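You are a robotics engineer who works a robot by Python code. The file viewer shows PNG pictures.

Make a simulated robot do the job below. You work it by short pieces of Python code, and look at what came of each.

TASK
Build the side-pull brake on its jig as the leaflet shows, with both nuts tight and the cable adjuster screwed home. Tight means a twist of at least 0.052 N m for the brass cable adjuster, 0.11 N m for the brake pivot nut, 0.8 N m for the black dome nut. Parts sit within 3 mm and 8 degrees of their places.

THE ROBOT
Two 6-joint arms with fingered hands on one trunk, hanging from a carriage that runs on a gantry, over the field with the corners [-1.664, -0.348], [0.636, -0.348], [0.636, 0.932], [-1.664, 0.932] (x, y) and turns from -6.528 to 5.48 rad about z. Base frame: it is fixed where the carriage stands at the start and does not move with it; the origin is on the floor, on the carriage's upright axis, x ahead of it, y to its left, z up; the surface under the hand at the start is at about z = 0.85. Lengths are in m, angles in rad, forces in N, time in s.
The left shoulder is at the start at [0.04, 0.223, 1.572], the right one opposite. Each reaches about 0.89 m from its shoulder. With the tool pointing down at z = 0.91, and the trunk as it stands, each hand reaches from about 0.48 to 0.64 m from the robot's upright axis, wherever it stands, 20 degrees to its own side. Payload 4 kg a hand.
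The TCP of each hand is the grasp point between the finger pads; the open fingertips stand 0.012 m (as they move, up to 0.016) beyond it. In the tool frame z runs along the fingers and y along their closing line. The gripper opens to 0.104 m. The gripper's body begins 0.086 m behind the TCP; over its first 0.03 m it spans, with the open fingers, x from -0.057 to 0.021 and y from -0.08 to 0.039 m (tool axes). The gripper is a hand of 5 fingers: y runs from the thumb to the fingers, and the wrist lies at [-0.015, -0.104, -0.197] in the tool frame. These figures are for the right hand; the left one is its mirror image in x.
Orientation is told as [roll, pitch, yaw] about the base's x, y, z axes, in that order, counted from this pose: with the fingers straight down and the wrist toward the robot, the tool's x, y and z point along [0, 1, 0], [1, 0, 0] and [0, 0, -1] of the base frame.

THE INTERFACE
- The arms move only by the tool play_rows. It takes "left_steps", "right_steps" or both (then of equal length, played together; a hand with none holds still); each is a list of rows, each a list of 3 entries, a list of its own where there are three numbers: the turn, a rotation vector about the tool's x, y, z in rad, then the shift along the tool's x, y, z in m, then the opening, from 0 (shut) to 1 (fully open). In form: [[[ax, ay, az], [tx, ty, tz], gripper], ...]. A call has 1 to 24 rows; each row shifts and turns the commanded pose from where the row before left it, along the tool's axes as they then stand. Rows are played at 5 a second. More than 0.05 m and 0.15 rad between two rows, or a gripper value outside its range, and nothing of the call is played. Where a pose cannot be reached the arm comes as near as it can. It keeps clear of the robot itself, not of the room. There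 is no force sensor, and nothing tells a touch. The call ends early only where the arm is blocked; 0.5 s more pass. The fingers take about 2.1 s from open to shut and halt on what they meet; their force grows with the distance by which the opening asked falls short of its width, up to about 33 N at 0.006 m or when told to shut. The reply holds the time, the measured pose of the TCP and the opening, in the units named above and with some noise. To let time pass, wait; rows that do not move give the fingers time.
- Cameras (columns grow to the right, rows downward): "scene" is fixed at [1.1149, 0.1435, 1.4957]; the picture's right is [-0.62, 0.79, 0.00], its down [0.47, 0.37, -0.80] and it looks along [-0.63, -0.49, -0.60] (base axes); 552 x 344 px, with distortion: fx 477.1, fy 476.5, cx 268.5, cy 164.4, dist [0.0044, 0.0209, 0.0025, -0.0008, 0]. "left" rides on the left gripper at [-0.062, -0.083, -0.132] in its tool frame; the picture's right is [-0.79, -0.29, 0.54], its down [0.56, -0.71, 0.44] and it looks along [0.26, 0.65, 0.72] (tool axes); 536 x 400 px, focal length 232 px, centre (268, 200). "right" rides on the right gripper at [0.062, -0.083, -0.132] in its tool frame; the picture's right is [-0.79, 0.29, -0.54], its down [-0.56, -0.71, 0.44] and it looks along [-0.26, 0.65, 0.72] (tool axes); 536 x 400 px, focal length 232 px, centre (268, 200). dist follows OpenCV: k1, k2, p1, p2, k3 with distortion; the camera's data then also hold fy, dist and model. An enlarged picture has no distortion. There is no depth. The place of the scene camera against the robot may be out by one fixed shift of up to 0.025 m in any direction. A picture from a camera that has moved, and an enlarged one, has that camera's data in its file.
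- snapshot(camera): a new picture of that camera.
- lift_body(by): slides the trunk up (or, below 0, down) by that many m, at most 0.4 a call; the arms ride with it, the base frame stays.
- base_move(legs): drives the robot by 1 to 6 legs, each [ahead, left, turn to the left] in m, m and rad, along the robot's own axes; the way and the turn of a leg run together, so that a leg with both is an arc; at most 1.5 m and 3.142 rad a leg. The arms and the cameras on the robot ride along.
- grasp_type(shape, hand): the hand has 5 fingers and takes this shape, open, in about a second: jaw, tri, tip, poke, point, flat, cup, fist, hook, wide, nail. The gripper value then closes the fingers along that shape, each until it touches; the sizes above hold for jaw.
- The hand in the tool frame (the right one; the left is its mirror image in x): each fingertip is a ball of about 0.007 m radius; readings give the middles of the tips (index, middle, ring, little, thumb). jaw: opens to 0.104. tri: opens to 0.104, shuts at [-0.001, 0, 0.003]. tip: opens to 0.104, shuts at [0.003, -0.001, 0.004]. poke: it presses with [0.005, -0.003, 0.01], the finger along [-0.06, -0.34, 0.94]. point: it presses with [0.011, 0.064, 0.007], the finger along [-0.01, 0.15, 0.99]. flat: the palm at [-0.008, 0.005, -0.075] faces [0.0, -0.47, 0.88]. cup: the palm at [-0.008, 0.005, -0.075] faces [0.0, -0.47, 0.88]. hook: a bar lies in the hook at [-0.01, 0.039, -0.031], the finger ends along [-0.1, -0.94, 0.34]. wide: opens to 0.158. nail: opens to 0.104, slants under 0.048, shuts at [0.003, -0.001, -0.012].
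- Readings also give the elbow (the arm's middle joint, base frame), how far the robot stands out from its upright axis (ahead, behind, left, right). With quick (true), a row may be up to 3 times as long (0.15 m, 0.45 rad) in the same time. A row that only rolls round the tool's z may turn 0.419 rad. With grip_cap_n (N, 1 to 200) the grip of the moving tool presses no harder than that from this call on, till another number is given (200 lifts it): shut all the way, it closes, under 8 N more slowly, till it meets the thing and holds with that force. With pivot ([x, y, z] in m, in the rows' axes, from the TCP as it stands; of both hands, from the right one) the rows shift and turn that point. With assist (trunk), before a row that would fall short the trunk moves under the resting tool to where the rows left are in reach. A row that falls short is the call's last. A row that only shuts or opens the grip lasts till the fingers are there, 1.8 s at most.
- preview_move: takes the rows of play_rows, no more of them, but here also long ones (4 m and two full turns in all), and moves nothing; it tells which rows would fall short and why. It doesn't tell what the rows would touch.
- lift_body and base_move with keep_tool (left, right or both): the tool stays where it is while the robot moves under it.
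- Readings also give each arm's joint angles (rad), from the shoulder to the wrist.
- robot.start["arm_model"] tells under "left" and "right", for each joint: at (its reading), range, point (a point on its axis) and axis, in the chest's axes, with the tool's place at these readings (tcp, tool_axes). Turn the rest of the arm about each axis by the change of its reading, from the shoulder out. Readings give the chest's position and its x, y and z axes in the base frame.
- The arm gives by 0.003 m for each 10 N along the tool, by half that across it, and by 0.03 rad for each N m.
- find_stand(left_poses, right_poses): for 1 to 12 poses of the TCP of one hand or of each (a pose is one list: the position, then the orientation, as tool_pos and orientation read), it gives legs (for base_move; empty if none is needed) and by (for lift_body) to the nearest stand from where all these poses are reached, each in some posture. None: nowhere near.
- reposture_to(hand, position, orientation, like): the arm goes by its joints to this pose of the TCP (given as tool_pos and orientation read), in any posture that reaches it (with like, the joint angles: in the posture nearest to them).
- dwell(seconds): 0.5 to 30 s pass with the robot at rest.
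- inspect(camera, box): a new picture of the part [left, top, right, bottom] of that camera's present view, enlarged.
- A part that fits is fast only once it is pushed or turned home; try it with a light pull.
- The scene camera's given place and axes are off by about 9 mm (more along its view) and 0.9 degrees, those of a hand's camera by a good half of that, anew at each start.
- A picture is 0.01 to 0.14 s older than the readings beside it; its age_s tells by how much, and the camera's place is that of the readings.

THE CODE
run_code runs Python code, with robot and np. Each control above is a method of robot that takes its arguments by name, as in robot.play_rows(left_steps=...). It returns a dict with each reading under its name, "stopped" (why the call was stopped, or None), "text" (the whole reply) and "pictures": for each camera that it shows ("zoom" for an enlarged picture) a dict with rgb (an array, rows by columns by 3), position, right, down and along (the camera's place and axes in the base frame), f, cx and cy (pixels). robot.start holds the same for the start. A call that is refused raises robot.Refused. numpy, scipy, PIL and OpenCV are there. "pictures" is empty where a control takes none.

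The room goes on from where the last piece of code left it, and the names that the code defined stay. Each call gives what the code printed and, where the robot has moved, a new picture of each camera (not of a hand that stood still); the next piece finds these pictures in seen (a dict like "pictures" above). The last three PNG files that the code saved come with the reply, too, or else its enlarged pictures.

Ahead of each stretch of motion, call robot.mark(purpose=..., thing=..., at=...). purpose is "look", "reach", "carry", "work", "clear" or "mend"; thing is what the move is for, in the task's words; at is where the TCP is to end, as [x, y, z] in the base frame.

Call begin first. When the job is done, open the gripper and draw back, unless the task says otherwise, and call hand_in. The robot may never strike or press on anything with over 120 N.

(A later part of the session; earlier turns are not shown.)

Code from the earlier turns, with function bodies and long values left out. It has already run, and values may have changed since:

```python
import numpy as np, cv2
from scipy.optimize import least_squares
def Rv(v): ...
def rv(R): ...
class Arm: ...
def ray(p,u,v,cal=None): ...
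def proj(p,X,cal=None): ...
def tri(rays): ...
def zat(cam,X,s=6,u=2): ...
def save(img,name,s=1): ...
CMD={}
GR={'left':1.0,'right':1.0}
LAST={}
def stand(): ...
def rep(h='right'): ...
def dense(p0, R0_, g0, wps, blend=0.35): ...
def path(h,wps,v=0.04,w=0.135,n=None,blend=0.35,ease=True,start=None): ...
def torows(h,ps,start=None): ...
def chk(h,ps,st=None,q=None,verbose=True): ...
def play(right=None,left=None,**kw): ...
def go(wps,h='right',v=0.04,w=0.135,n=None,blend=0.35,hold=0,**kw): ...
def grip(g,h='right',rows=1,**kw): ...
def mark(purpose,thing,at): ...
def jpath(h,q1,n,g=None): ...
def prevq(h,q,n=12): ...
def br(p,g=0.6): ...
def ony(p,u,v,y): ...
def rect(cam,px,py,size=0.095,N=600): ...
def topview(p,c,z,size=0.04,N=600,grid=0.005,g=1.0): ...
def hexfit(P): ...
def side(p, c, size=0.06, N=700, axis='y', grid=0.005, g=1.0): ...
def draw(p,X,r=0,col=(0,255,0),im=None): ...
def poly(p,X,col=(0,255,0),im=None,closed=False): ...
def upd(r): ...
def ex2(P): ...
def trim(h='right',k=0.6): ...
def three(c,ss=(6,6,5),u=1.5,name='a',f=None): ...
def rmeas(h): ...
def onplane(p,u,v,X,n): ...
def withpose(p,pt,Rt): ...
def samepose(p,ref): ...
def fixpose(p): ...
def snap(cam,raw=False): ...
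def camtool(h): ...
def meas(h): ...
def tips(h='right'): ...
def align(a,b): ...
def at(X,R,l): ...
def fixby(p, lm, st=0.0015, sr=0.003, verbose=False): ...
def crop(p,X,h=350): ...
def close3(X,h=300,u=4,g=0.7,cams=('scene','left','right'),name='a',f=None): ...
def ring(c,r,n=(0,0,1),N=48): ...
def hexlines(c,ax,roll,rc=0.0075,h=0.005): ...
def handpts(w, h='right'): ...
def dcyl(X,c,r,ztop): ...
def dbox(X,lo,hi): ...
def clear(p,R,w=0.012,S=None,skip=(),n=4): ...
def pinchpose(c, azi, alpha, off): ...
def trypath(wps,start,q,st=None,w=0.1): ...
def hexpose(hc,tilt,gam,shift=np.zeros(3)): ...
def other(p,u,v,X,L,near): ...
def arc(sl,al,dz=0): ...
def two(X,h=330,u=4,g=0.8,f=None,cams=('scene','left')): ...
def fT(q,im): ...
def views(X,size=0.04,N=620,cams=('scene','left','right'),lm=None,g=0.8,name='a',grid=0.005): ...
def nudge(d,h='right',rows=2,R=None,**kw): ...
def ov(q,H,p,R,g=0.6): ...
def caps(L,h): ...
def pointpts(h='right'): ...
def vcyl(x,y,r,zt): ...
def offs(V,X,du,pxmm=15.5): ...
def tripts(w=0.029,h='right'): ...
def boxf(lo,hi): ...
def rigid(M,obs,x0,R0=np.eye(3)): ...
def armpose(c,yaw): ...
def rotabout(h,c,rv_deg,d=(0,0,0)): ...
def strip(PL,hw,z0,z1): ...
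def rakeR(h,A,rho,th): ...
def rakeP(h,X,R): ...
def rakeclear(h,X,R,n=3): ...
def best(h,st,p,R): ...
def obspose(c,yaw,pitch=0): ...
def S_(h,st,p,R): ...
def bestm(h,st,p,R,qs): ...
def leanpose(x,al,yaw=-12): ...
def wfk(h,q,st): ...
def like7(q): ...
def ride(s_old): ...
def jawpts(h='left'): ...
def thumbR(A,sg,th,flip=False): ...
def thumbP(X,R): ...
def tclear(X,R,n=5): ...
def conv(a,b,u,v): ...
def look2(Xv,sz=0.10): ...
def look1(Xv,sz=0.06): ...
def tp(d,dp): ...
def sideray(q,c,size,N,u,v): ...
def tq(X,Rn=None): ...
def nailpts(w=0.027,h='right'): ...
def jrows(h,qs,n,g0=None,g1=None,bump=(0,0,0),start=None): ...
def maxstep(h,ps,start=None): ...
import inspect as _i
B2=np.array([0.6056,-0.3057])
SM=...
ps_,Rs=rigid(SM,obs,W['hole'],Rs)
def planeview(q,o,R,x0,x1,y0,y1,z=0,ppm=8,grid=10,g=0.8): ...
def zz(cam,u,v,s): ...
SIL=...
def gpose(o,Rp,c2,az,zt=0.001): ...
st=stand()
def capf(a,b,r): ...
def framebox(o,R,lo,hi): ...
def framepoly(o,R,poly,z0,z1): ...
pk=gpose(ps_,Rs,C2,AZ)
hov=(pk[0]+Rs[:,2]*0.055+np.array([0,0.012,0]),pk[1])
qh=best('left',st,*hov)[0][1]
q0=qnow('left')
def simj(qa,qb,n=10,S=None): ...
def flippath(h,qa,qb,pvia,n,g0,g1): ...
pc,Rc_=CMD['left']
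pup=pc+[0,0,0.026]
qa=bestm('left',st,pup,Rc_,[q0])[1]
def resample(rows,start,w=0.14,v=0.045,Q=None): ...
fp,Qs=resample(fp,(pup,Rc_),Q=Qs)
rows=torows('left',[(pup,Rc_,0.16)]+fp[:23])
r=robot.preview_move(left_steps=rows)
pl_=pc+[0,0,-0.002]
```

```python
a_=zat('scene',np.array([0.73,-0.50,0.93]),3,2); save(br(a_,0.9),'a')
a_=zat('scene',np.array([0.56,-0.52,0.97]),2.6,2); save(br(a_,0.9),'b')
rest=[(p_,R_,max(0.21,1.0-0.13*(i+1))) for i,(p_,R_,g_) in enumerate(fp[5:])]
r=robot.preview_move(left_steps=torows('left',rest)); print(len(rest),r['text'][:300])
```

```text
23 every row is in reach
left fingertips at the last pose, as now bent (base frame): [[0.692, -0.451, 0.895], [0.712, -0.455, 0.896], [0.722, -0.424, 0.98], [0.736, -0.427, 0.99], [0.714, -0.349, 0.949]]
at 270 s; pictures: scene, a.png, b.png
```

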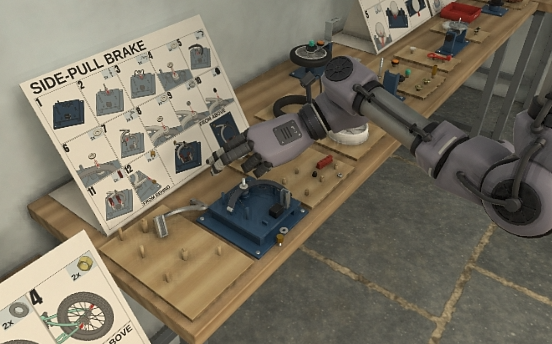

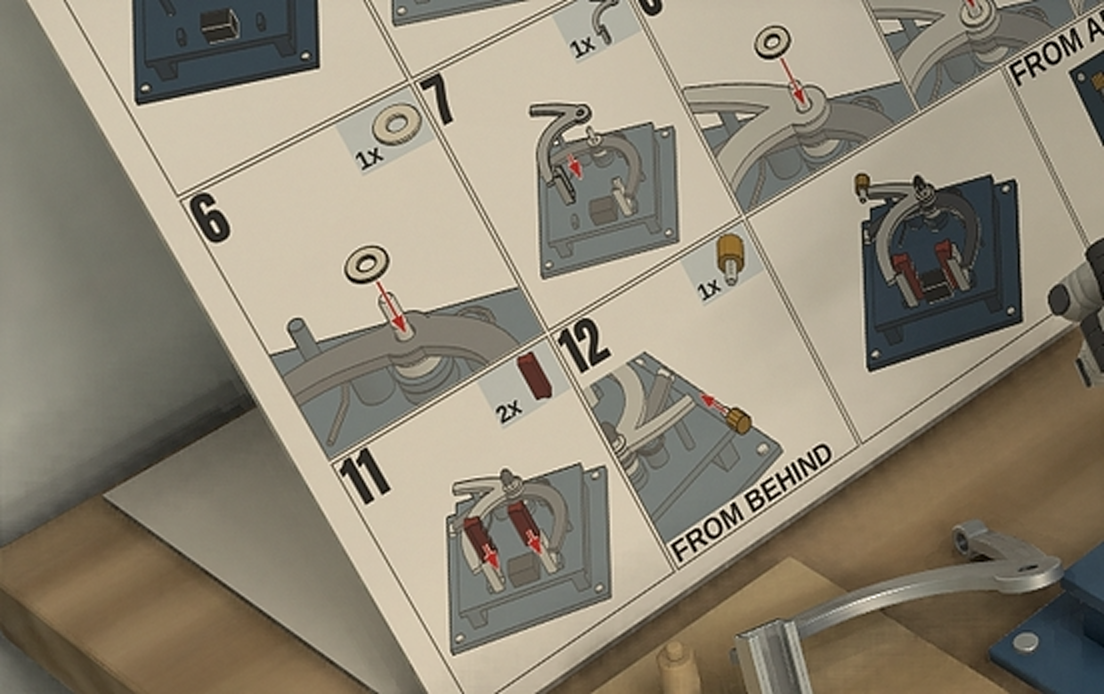

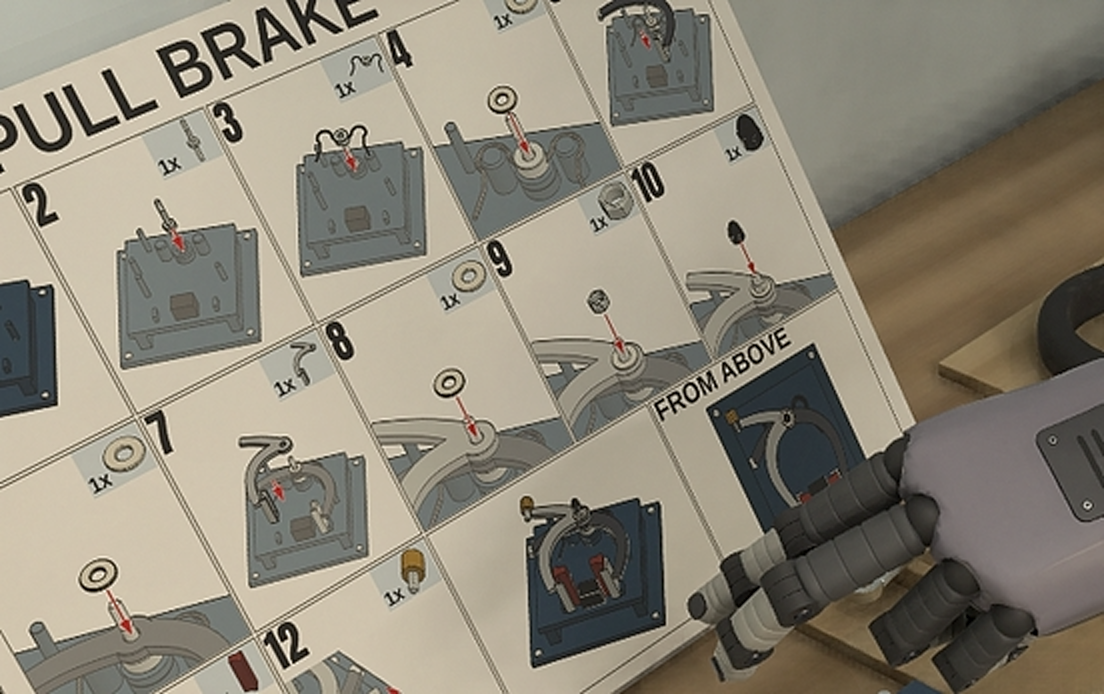

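```python
play(left=rest,grip_cap_n=12)
G0=pk[0]
three(G0+[0,0,0.01],ss=(5,3,5),u=1.5)
print(LAST['left_fingertips'])
```

```text
left t=277.4 pos [ 0.705  -0.4018  0.9258] rpy [  9.3  26.9 -96.5] w 0.0222 err mm [-2.5 -0.9 -0.4] deg [0.53 0.03 0.03] q [ 0.52  0.32  0.92  0.17 -1.27 -0.17] zc 1.473
[[-0.0071, 0.0183, 0.0037], [0.0107, 0.0179, 0.0036], [0.0259, -0.0074, -0.0546], [0.042, -0.009, -0.0617], [-0.0002, -0.0189, 0.0035]]
at 277 s; pictures: scene, left, a.png, b.png, c.png
```

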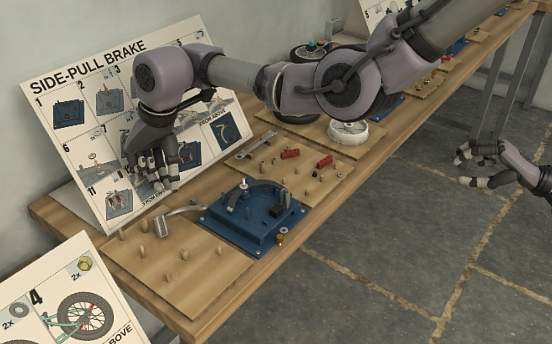

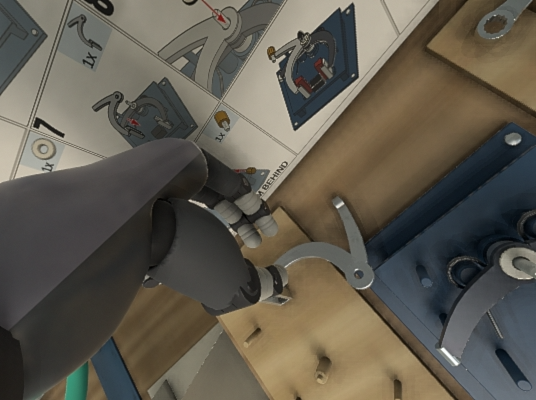

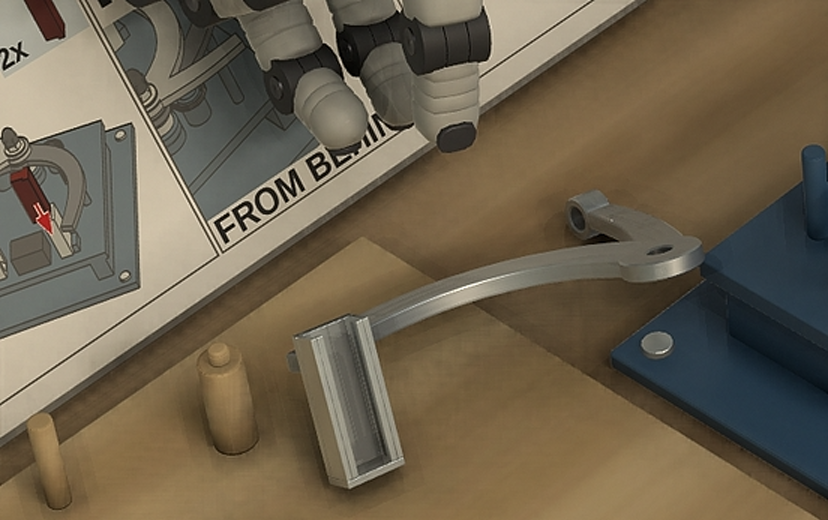

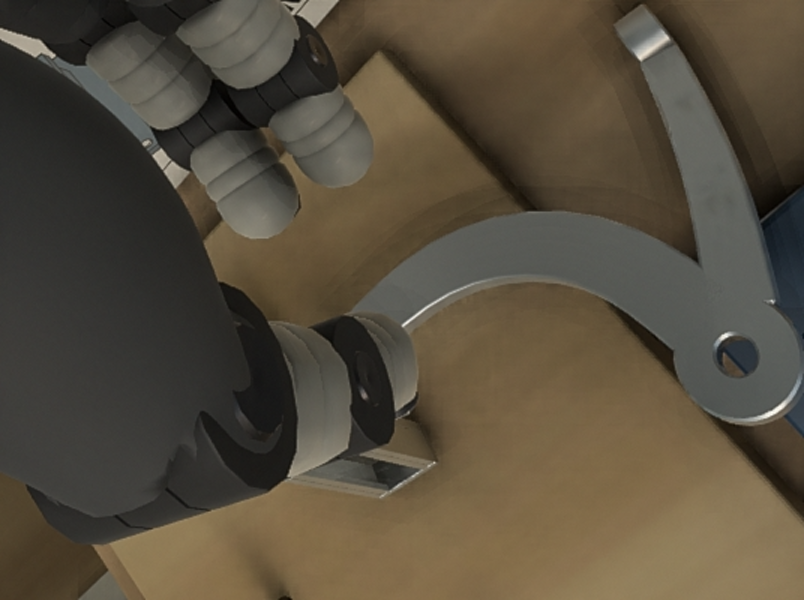

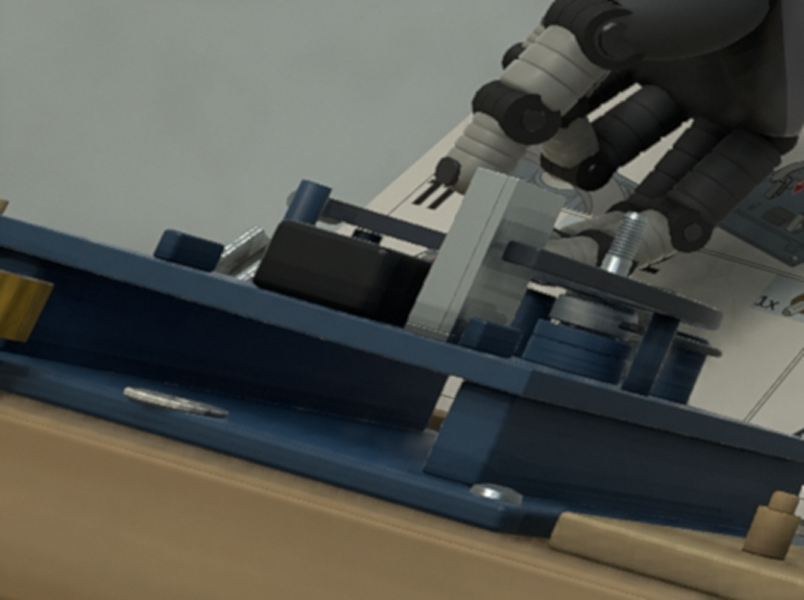

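```python
pre=pk[0]+Rs[:,2]*0.012+np.array([0.001,0.001,0])
mark('reach','silver arm',pk[0])
go([(pre,pk[1],0.21)],h='left',v=0.02)
def tipsw(h): 
    p_,R_=meas(h); return p_+np.array(LAST[h+'_fingertips'])@R_.T
A_=zat('scene',G0,6,2); B_=zat('left',G0,3,2)
T_=tipsw('left')[[0,1,4]]; print(T_)
save(draw(A_,T_,0.007),'a'); save(draw(B_,T_,0.007),'b')
```

```text
left t=278.2 pos [ 0.7169 -0.3938  0.8848] rpy [  9.3  26.8 -96.6] w 0.0222 err mm [-0.6  0.1 -3.5] deg [ 0.45  0.01 -0.02] q [ 0.54  0.32  0.74  0.18 -1.11 -0.21] zc 1.473
[[ 0.7089 -0.4072  0.8722]
 [ 0.7263 -0.4102  0.8751]
 [ 0.7194 -0.3756  0.8902]]
at 278 s; pictures: scene, left, a.png, b.png
```

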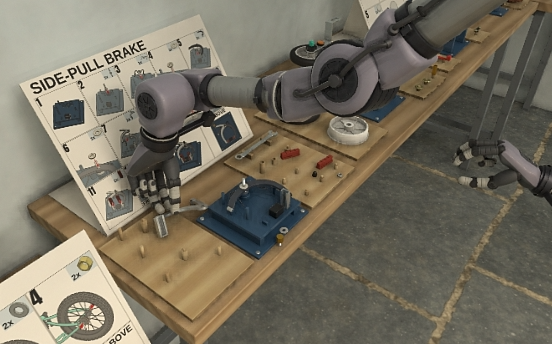

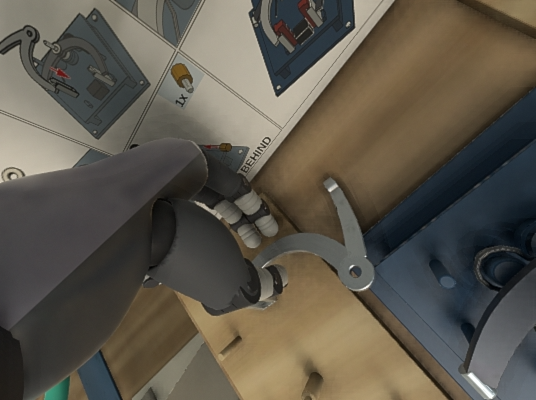

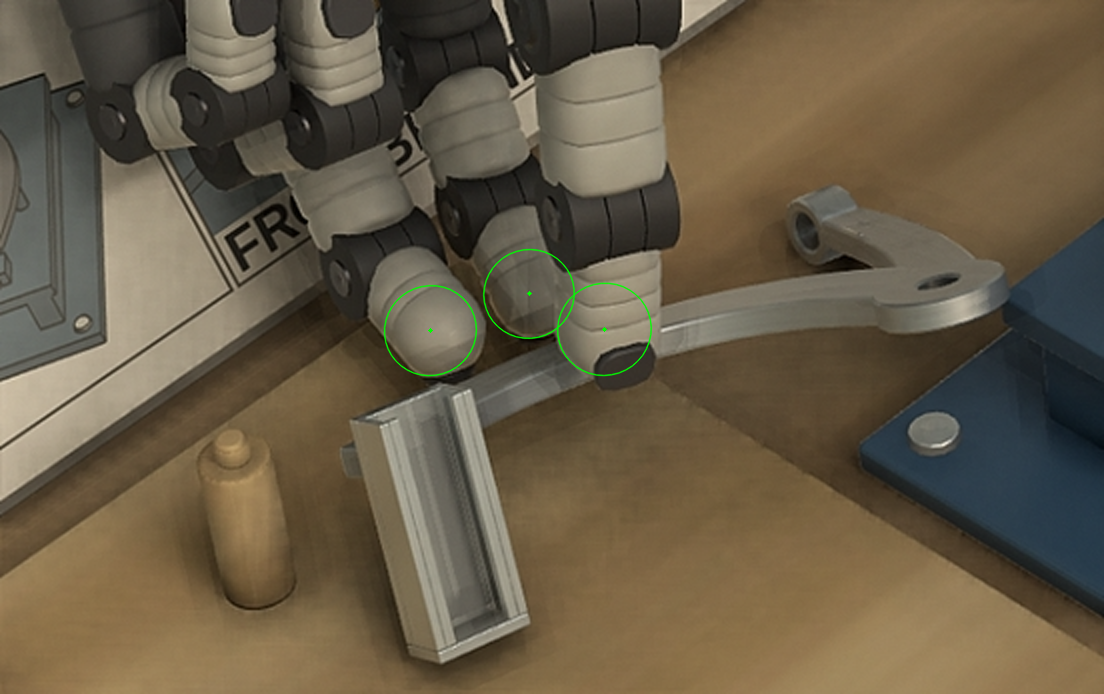

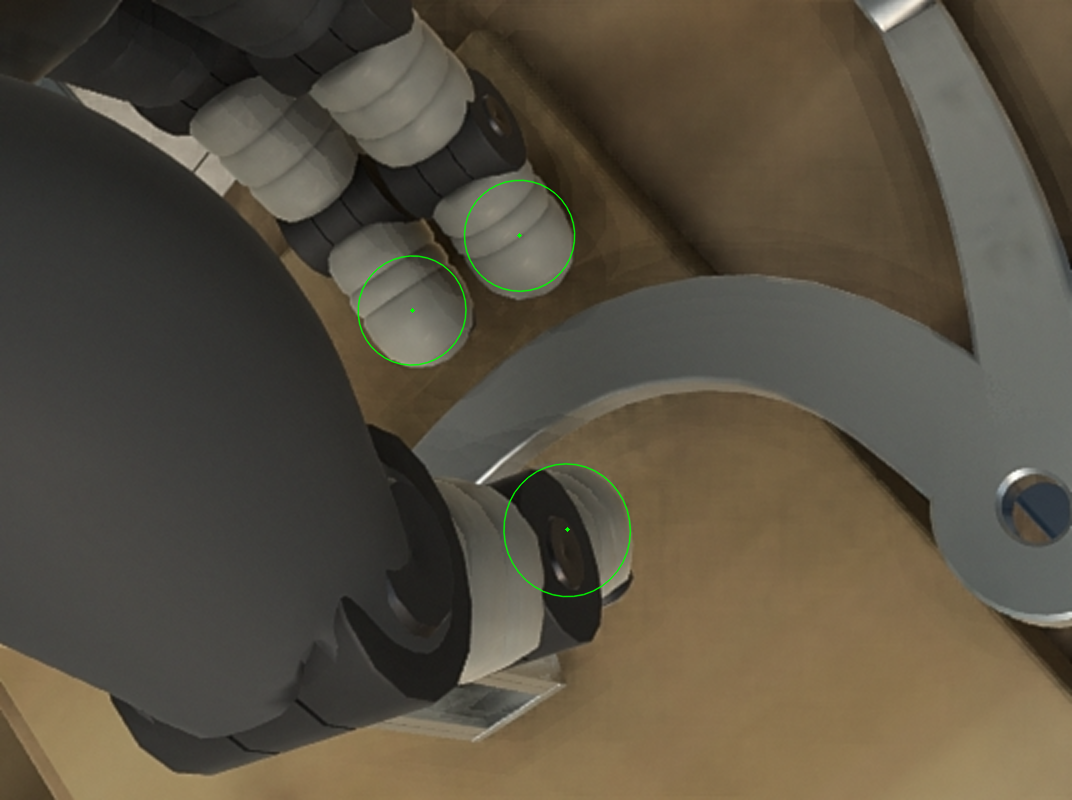

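```python
print(proj(B_,ps_))
B2f=fixby(B_,[(1034,506,ps_),(563,685,ps_+Rs@SM['tfm']),(477,740,ps_+Rs@SM['tfp'])],verbose=True)
Tv=np.array([tri([ray(A_,*a),ray(B2f,*b)])[0] for a,b in (((527,294),(522,244)),((433,331),(417,314)))])
print(((T_-ps_)@Rs*1000).round(1)); print(((Tv-ps_)@Rs*1000).round(1))
```

```text
[1051.5506  529.2375]
fix [ 0.0016 -0.0078 -0.042  -0.011  -0.005   0.0344] [ 5.1  2.9 -2.9 -2.  -2.8 -1.3]
[[61.4 35.1  5.5]
 [61.9 52.9  5.6]
 [24.6 44.   6. ]]
[[70.5 37.1  8.7]
 [69.7 55.9 10.5]]
at 278 s; pictures: none, as the robot has not moved
```

```python
B2f=fixby(B_,[(1034,506,ps_),(563,685,ps_+Rs@SM['bfm']),(477,740,ps_+Rs@SM['bfp'])],verbose=True)
Tv=np.array([tri([ray(A_,*a),ray(B2f,*b)])[0] for a,b in (((527,294),(522,244)),((433,331),(417,314)))])
print(((Tv-ps_)@Rs*1000).round(1))
save(draw(B2f,ps_+np.c_[SIL*0.001,np.zeros(len(SIL))]@Rs.T),'a')
```

```text
fix [ 0.0015 -0.0014  0.0018 -0.0002  0.0021  0.0014] [ 0.  -0.1  0.2 -0.  -0.2  0.2]
[[58.2 36.1  5.6]
 [59.  53.3  5.5]]
at 278 s; pictures: a.png
```

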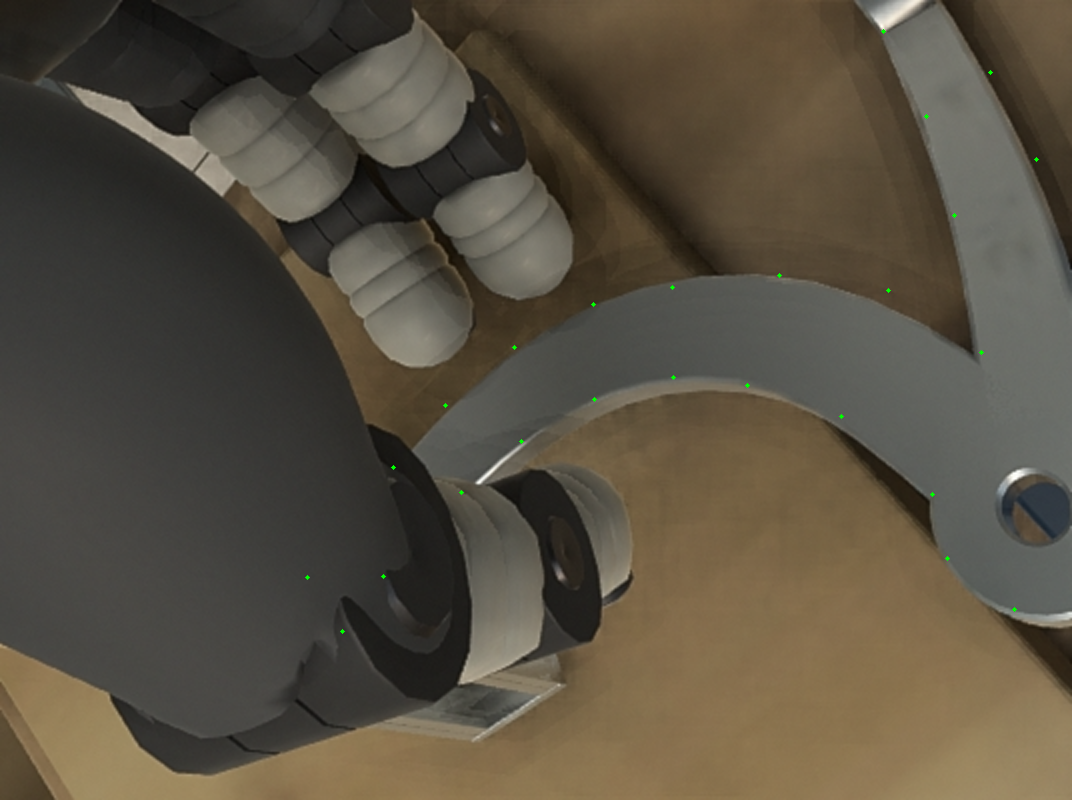

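```python
d_=Rs@np.array([1.0,0,-7.7])
pc,Rc_=CMD['left']
play(left=[(pc+d_*0.001*t,Rc_,0.2) for t in (0.5,0.9,1.0)])
A_=zat('scene',G0,6,2); B_=zat('left',G0,3,2)
T_=tipsw('left')[[0,1,4]]; print(((T_-ps_)@Rs*1000).round(1))
save(draw(A_,T_,0.007),'a'); save(draw(B_,T_,0.007),'b')
```

```text
left t=278.8 pos [ 0.718 -0.393  0.88 ] rpy [  9.3  26.8 -96.6] w 0.022 err mm [-1.1 -1.4 -1. ] deg [ 0.39  0.   -0.03] q [ 0.55  0.32  0.7   0.17 -1.09 -0.21] zc 1.473
[[62.6 35.2  0.8]
 [62.9 52.2  0.5]
 [27.  43.9  1.3]]
at 279 s; pictures: scene, left, a.png, b.png
```

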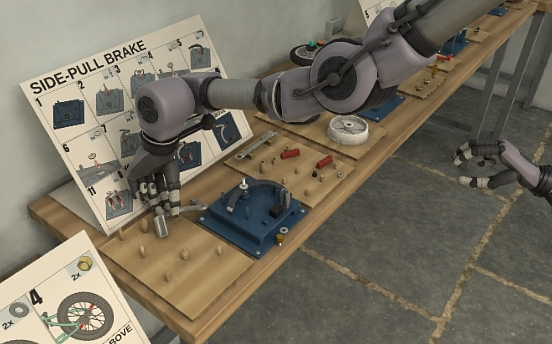

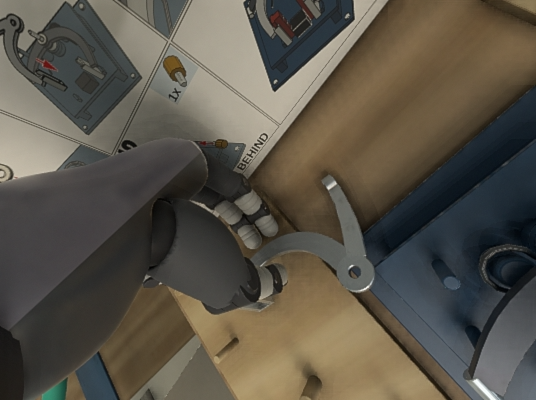

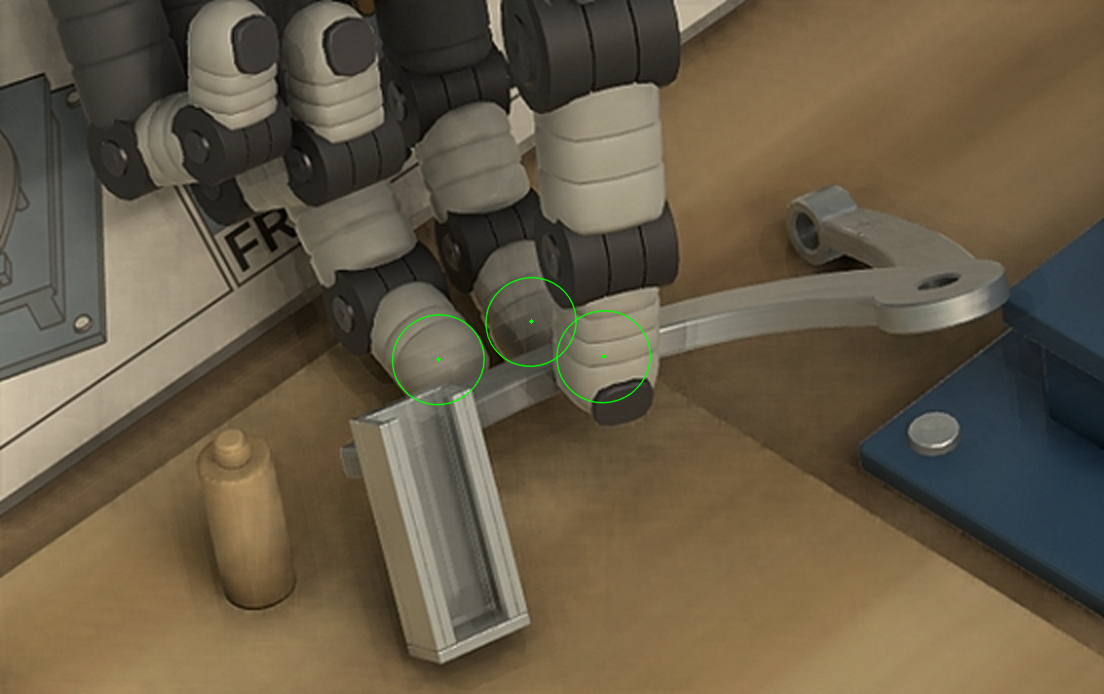

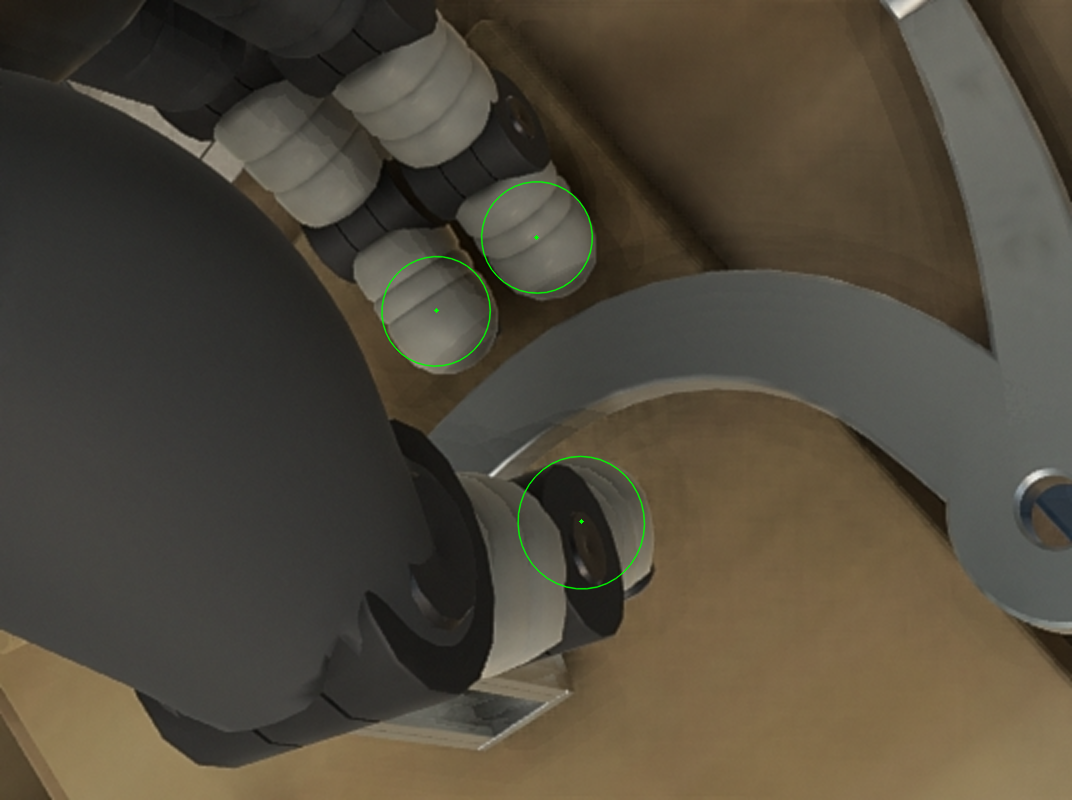

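```python
nudge(Rs@np.array([-0.3,0,-2.3]),'left')
A_=zat('scene',G0,6,2); B_=zat('left',G0,3,2)
T_=tipsw('left')[[0,1,4]]; print(((T_-ps_)@Rs*1000).round(1))
save(draw(A_,T_,0.007),'a'); save(draw(B_,T_,0.007),'b')
```

```text
left t=279.4 pos [ 0.719  -0.3929  0.8774] rpy [  9.3  26.7 -96.5] w 0.022 err mm [-0.6 -2.5 -1.7] deg [ 0.35 -0.01  0.  ] q [ 0.55  0.32  0.7   0.18 -1.08 -0.21] zc 1.4731
[[63.6 35.8 -1.8]
 [64.  52.8 -2.1]
 [28.1 44.4 -1.2]]
at 279 s; pictures: scene, a.png, b.png
```

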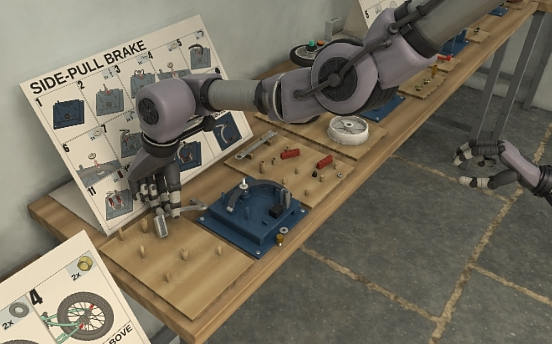

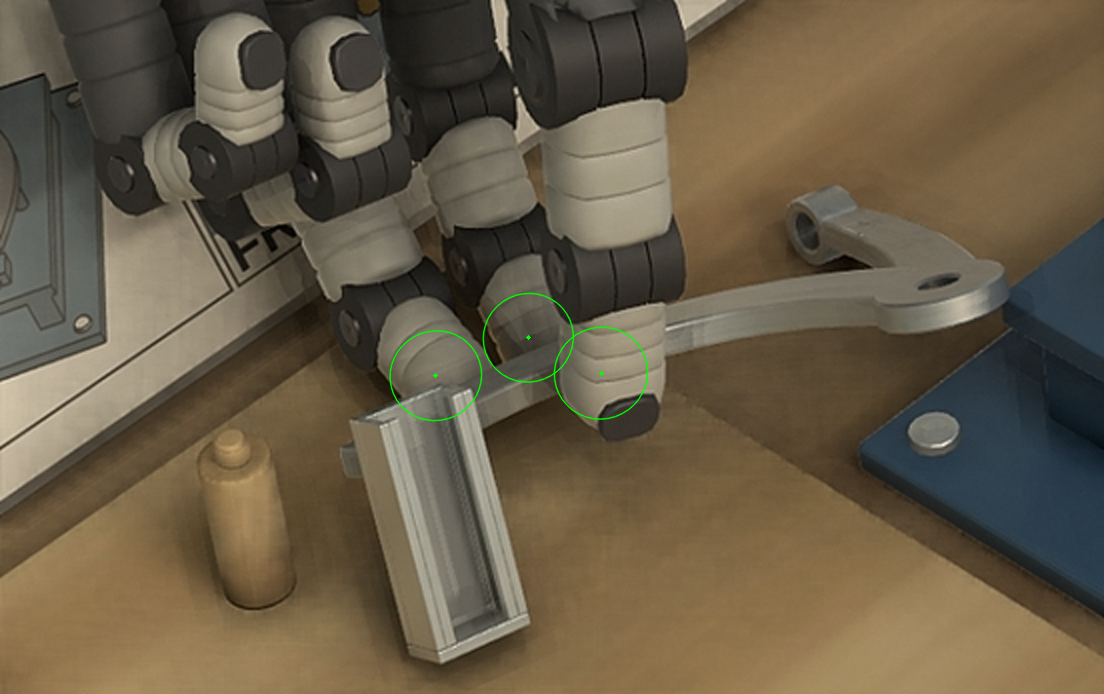

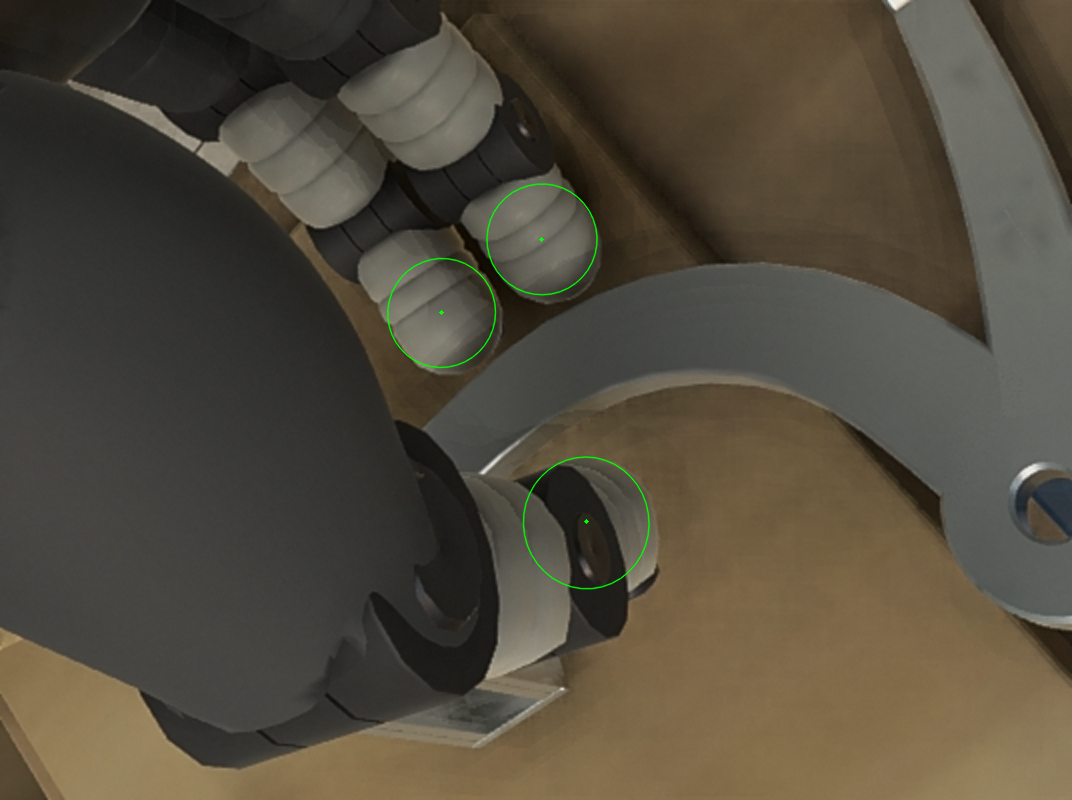

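```python
grip(0,'left',2,grip_cap_n=12)
A_=zat('scene',G0,6,2); B_=zat('left',G0,2.5,2)
save(A_['rgb'],'a'); save(B_['rgb'],'b'); print(LAST['left_fingertips'])
```

```text
left t=280.7 pos [ 0.7189 -0.3926  0.8771] rpy [  9.3  26.7 -96.6] w 0.0084 err mm [-0.7 -2.2 -2.1] deg [ 0.36 -0.   -0.06] q [ 0.55  0.32  0.7   0.18 -1.08 -0.21] zc 1.473
[[-0.0064, 0.0111, 0.0032], [0.0108, 0.0096, 0.0043], [0.0265, -0.0062, -0.0579], [0.0426, -0.0104, -0.0642], [-0.0006, -0.0118, 0.0025]]
at 281 s; pictures: scene, left, a.png, b.png
```

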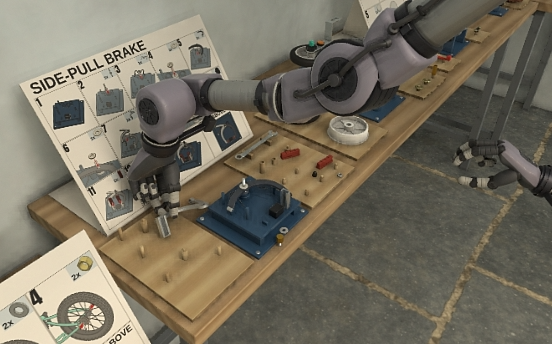

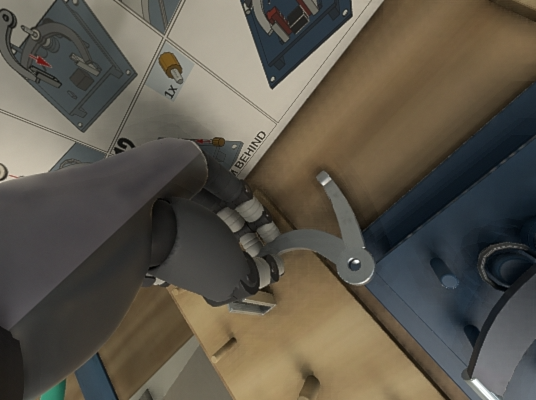

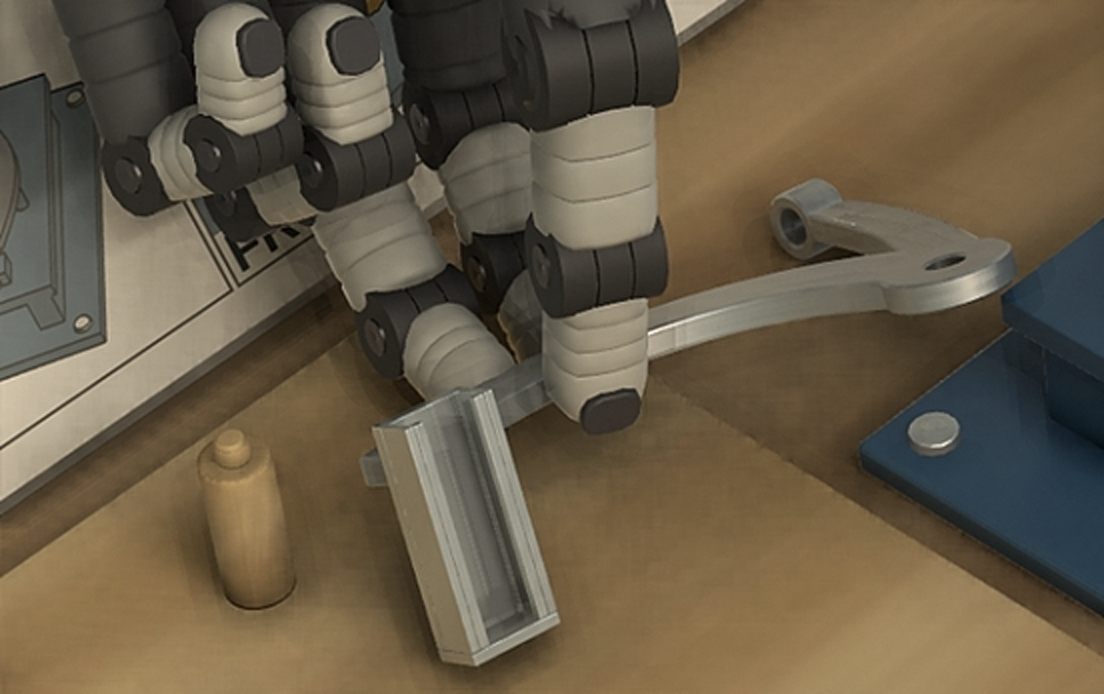

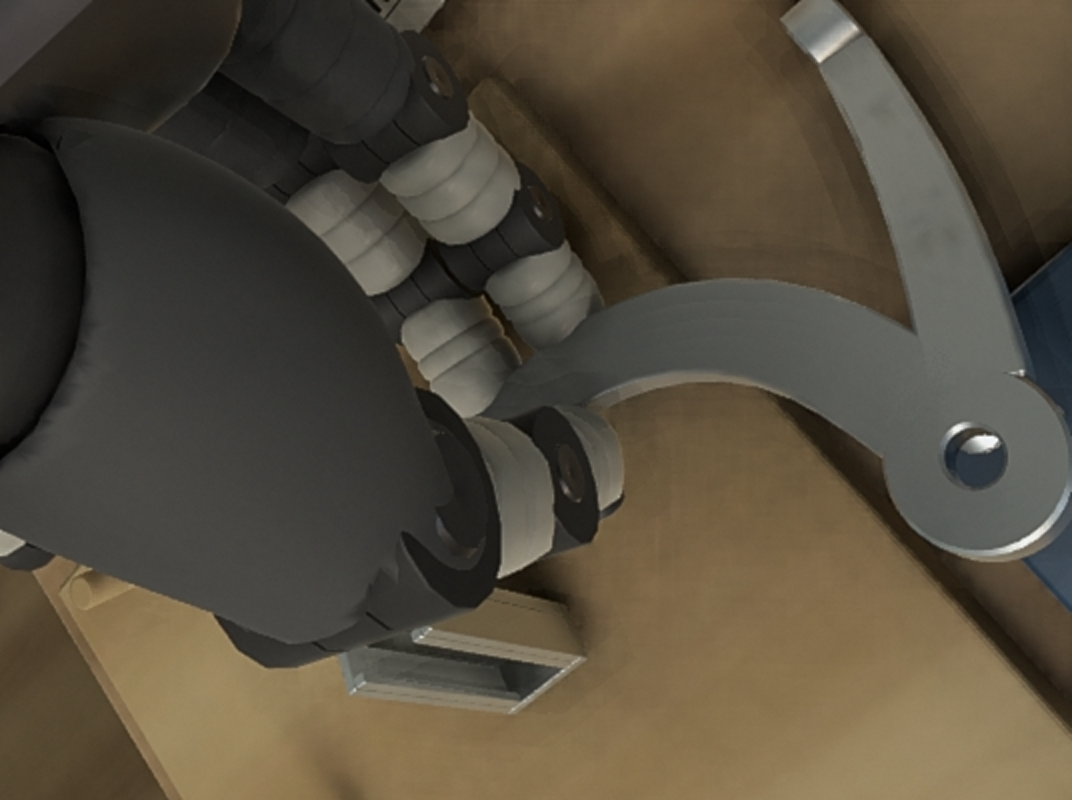

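```python
pc,Rc_=CMD['left']
Pl=Rc_.T@(ps_-pc); Rl=Rc_.T@Rs   # part in the tool frame (nominal)
SPT=np.vstack([np.c_[SIL*0.001,np.full(len(SIL),-0.0025),np.full(len(SIL),0.0025)],np.c_[np.array([SM[k] for k in SM if k!='hole']),np.zeros(8)]])
def partS(Pl,Rl): return np.c_[Pl+SPT[:,:3]@Rl.T,SPT[:,3]]
def toolfor(o_,Rp,Pl,Rl): R_=Rp@Rl.T; return o_-R_@Pl,R_
hv=toolfor(np.r_[B2+[0.002,0],0.952],np.eye(3),Pl,Rl)
def slerp(A,B,t): return A@Rv(rv(A.T@B)*t)
wps=[(pc+[0,0.002,0.022],Rc_,0),(pc+[-0.008,0.022,0.060],slerp(Rc_,hv[1],0.2),0),(np.array([0.682,-0.305,0.968]),slerp(Rc_,hv[1],0.65),0),(hv[0],hv[1],0)]
ps=path('left',wps,v=0.025,w=0.12); chk('left',ps)
for p_,R_,g_ in ps: print(p_.round(3),clear(p_,R_,S=partS(Pl,Rl),skip=('silver','holderL'),n=2),clear(p_,R_,S=tripts(0.011,'left'),skip=('silver','holderL'),n=1))
```

```text
left rows 17 maxerr 0.0000 margin 0.22 maxdq 0.17 min|q6| 1.15 qend [ 0.03  0.05  1.59 -0.59 -1.7   1.66]
[ 0.72  -0.389  0.891] [(10.7, 'plate', 23), (12.3, 'sp1', 8)] [(17.2, 'boards', 0)]
[ 0.718 -0.384  0.91 ] [(20.2, 'pinA', 21), (24.6, 'plate', 24)] [(32.8, 'sp1', 13)]
[ 0.715 -0.377  0.923] [(19.8, 'pinA', 22), (32.6, 'darkarm', 21)] [(42.7, 'sp1', 13)]
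[ 0.712 -0.37   0.934] [(24.9, 'pinA', 22), (36.2, 'darkarm', 21)] [(54.4, 'sp1', 13)]
[ 0.708 -0.361  0.942] [(29.4, 'pinA', 22), (38.4, 'darkarm', 21)] [(62.7, 'plate', 26)]
[ 0.704 -0.352  0.947] [(32.1, 'pinA', 23), (37.0, 'bolt', 21)] [(57.7, 'pinA', 26)]
[ 0.699 -0.342  0.951] [(32.9, 'bolt', 21), (34.8, 'pinA', 0)] [(54.0, 'darkarm', 26)]
[ 0.695 -0.333  0.955] [(30.7, 'bolt', 21), (37.1, 'darkarm', 37)] [(50.0, 'darkarm', 26)]
[ 0.69  -0.323  0.96 ] [(30.4, 'bolt', 21), (33.0, 'darkarm', 37)] [(48.2, 'darkarm', 26)]
[ 0.686 -0.314  0.963] [(30.7, 'bolt', 20), (32.1, 'darkarm', 37)] [(47.8, 'darkarm', 26)]
[ 0.681 -0.305  0.965] [(30.3, 'bolt', 20), (31.8, 'darkarm', 39)] [(47.5, 'darkarm', 26)]
[ 0.675 -0.296  0.965] [(29.0, 'bolt', 20), (30.0, 'pinC', 37)] [(46.6, 'darkarm', 26)]
[ 0.669 -0.287  0.962] [(24.0, 'pinC', 37), (26.5, 'bolt', 20)] [(42.4, 'darkarm', 0)]
[ 0.663 -0.279  0.96 ] [(21.2, 'pinC', 39), (24.0, 'bolt', 20)] [(39.4, 'darkarm', 0)]
[ 0.657 -0.27   0.957] [(21.0, 'pinC', 39), (21.9, 'bolt', 20)] [(37.2, 'darkarm', 0)]
[ 0.652 -0.264  0.955] [(20.5, 'bolt', 20), (24.1, 'pinC', 39)] [(35.4, 'pinC', 26)]
[ 0.65  -0.261  0.954] [(20.1, 'bolt', 20), (23.1, 'block', 37)] [(34.9, 'pinC', 26)]
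at 281 s; pictures: none, as the robot has not moved
```

```python
mark('carry','silver arm',hv[0])
play(left=ps)
Xh=np.r_[B2+[0.025,0.035],0.94]
A_=zat('scene',Xh,5,2); B_=zat('left',Xh,2,2); C_=zat('right',Xh,5,2)
p_,R_=meas('left'); o_=p_+R_@Pl; Rp=R_@Rl
MP=o_+np.array(list(SM.values()))@Rp.T
save(draw(A_,MP),'a'); save(draw(B_,MP),'b'); save(draw(C_,MP),'c')
```

```text
left t=284.6 pos [ 0.6512 -0.2637  0.9543] rpy [ 0.1 -0.3 -2.9] w 0.0083 err mm [ 0.8 -2.4 -0. ] deg [ 0.05 -0.32  0.06] q [ 0.03  0.05  1.58 -0.6  -1.7   1.66] zc 1.473
at 285 s; pictures: scene, left, a.png, b.png, c.png
```

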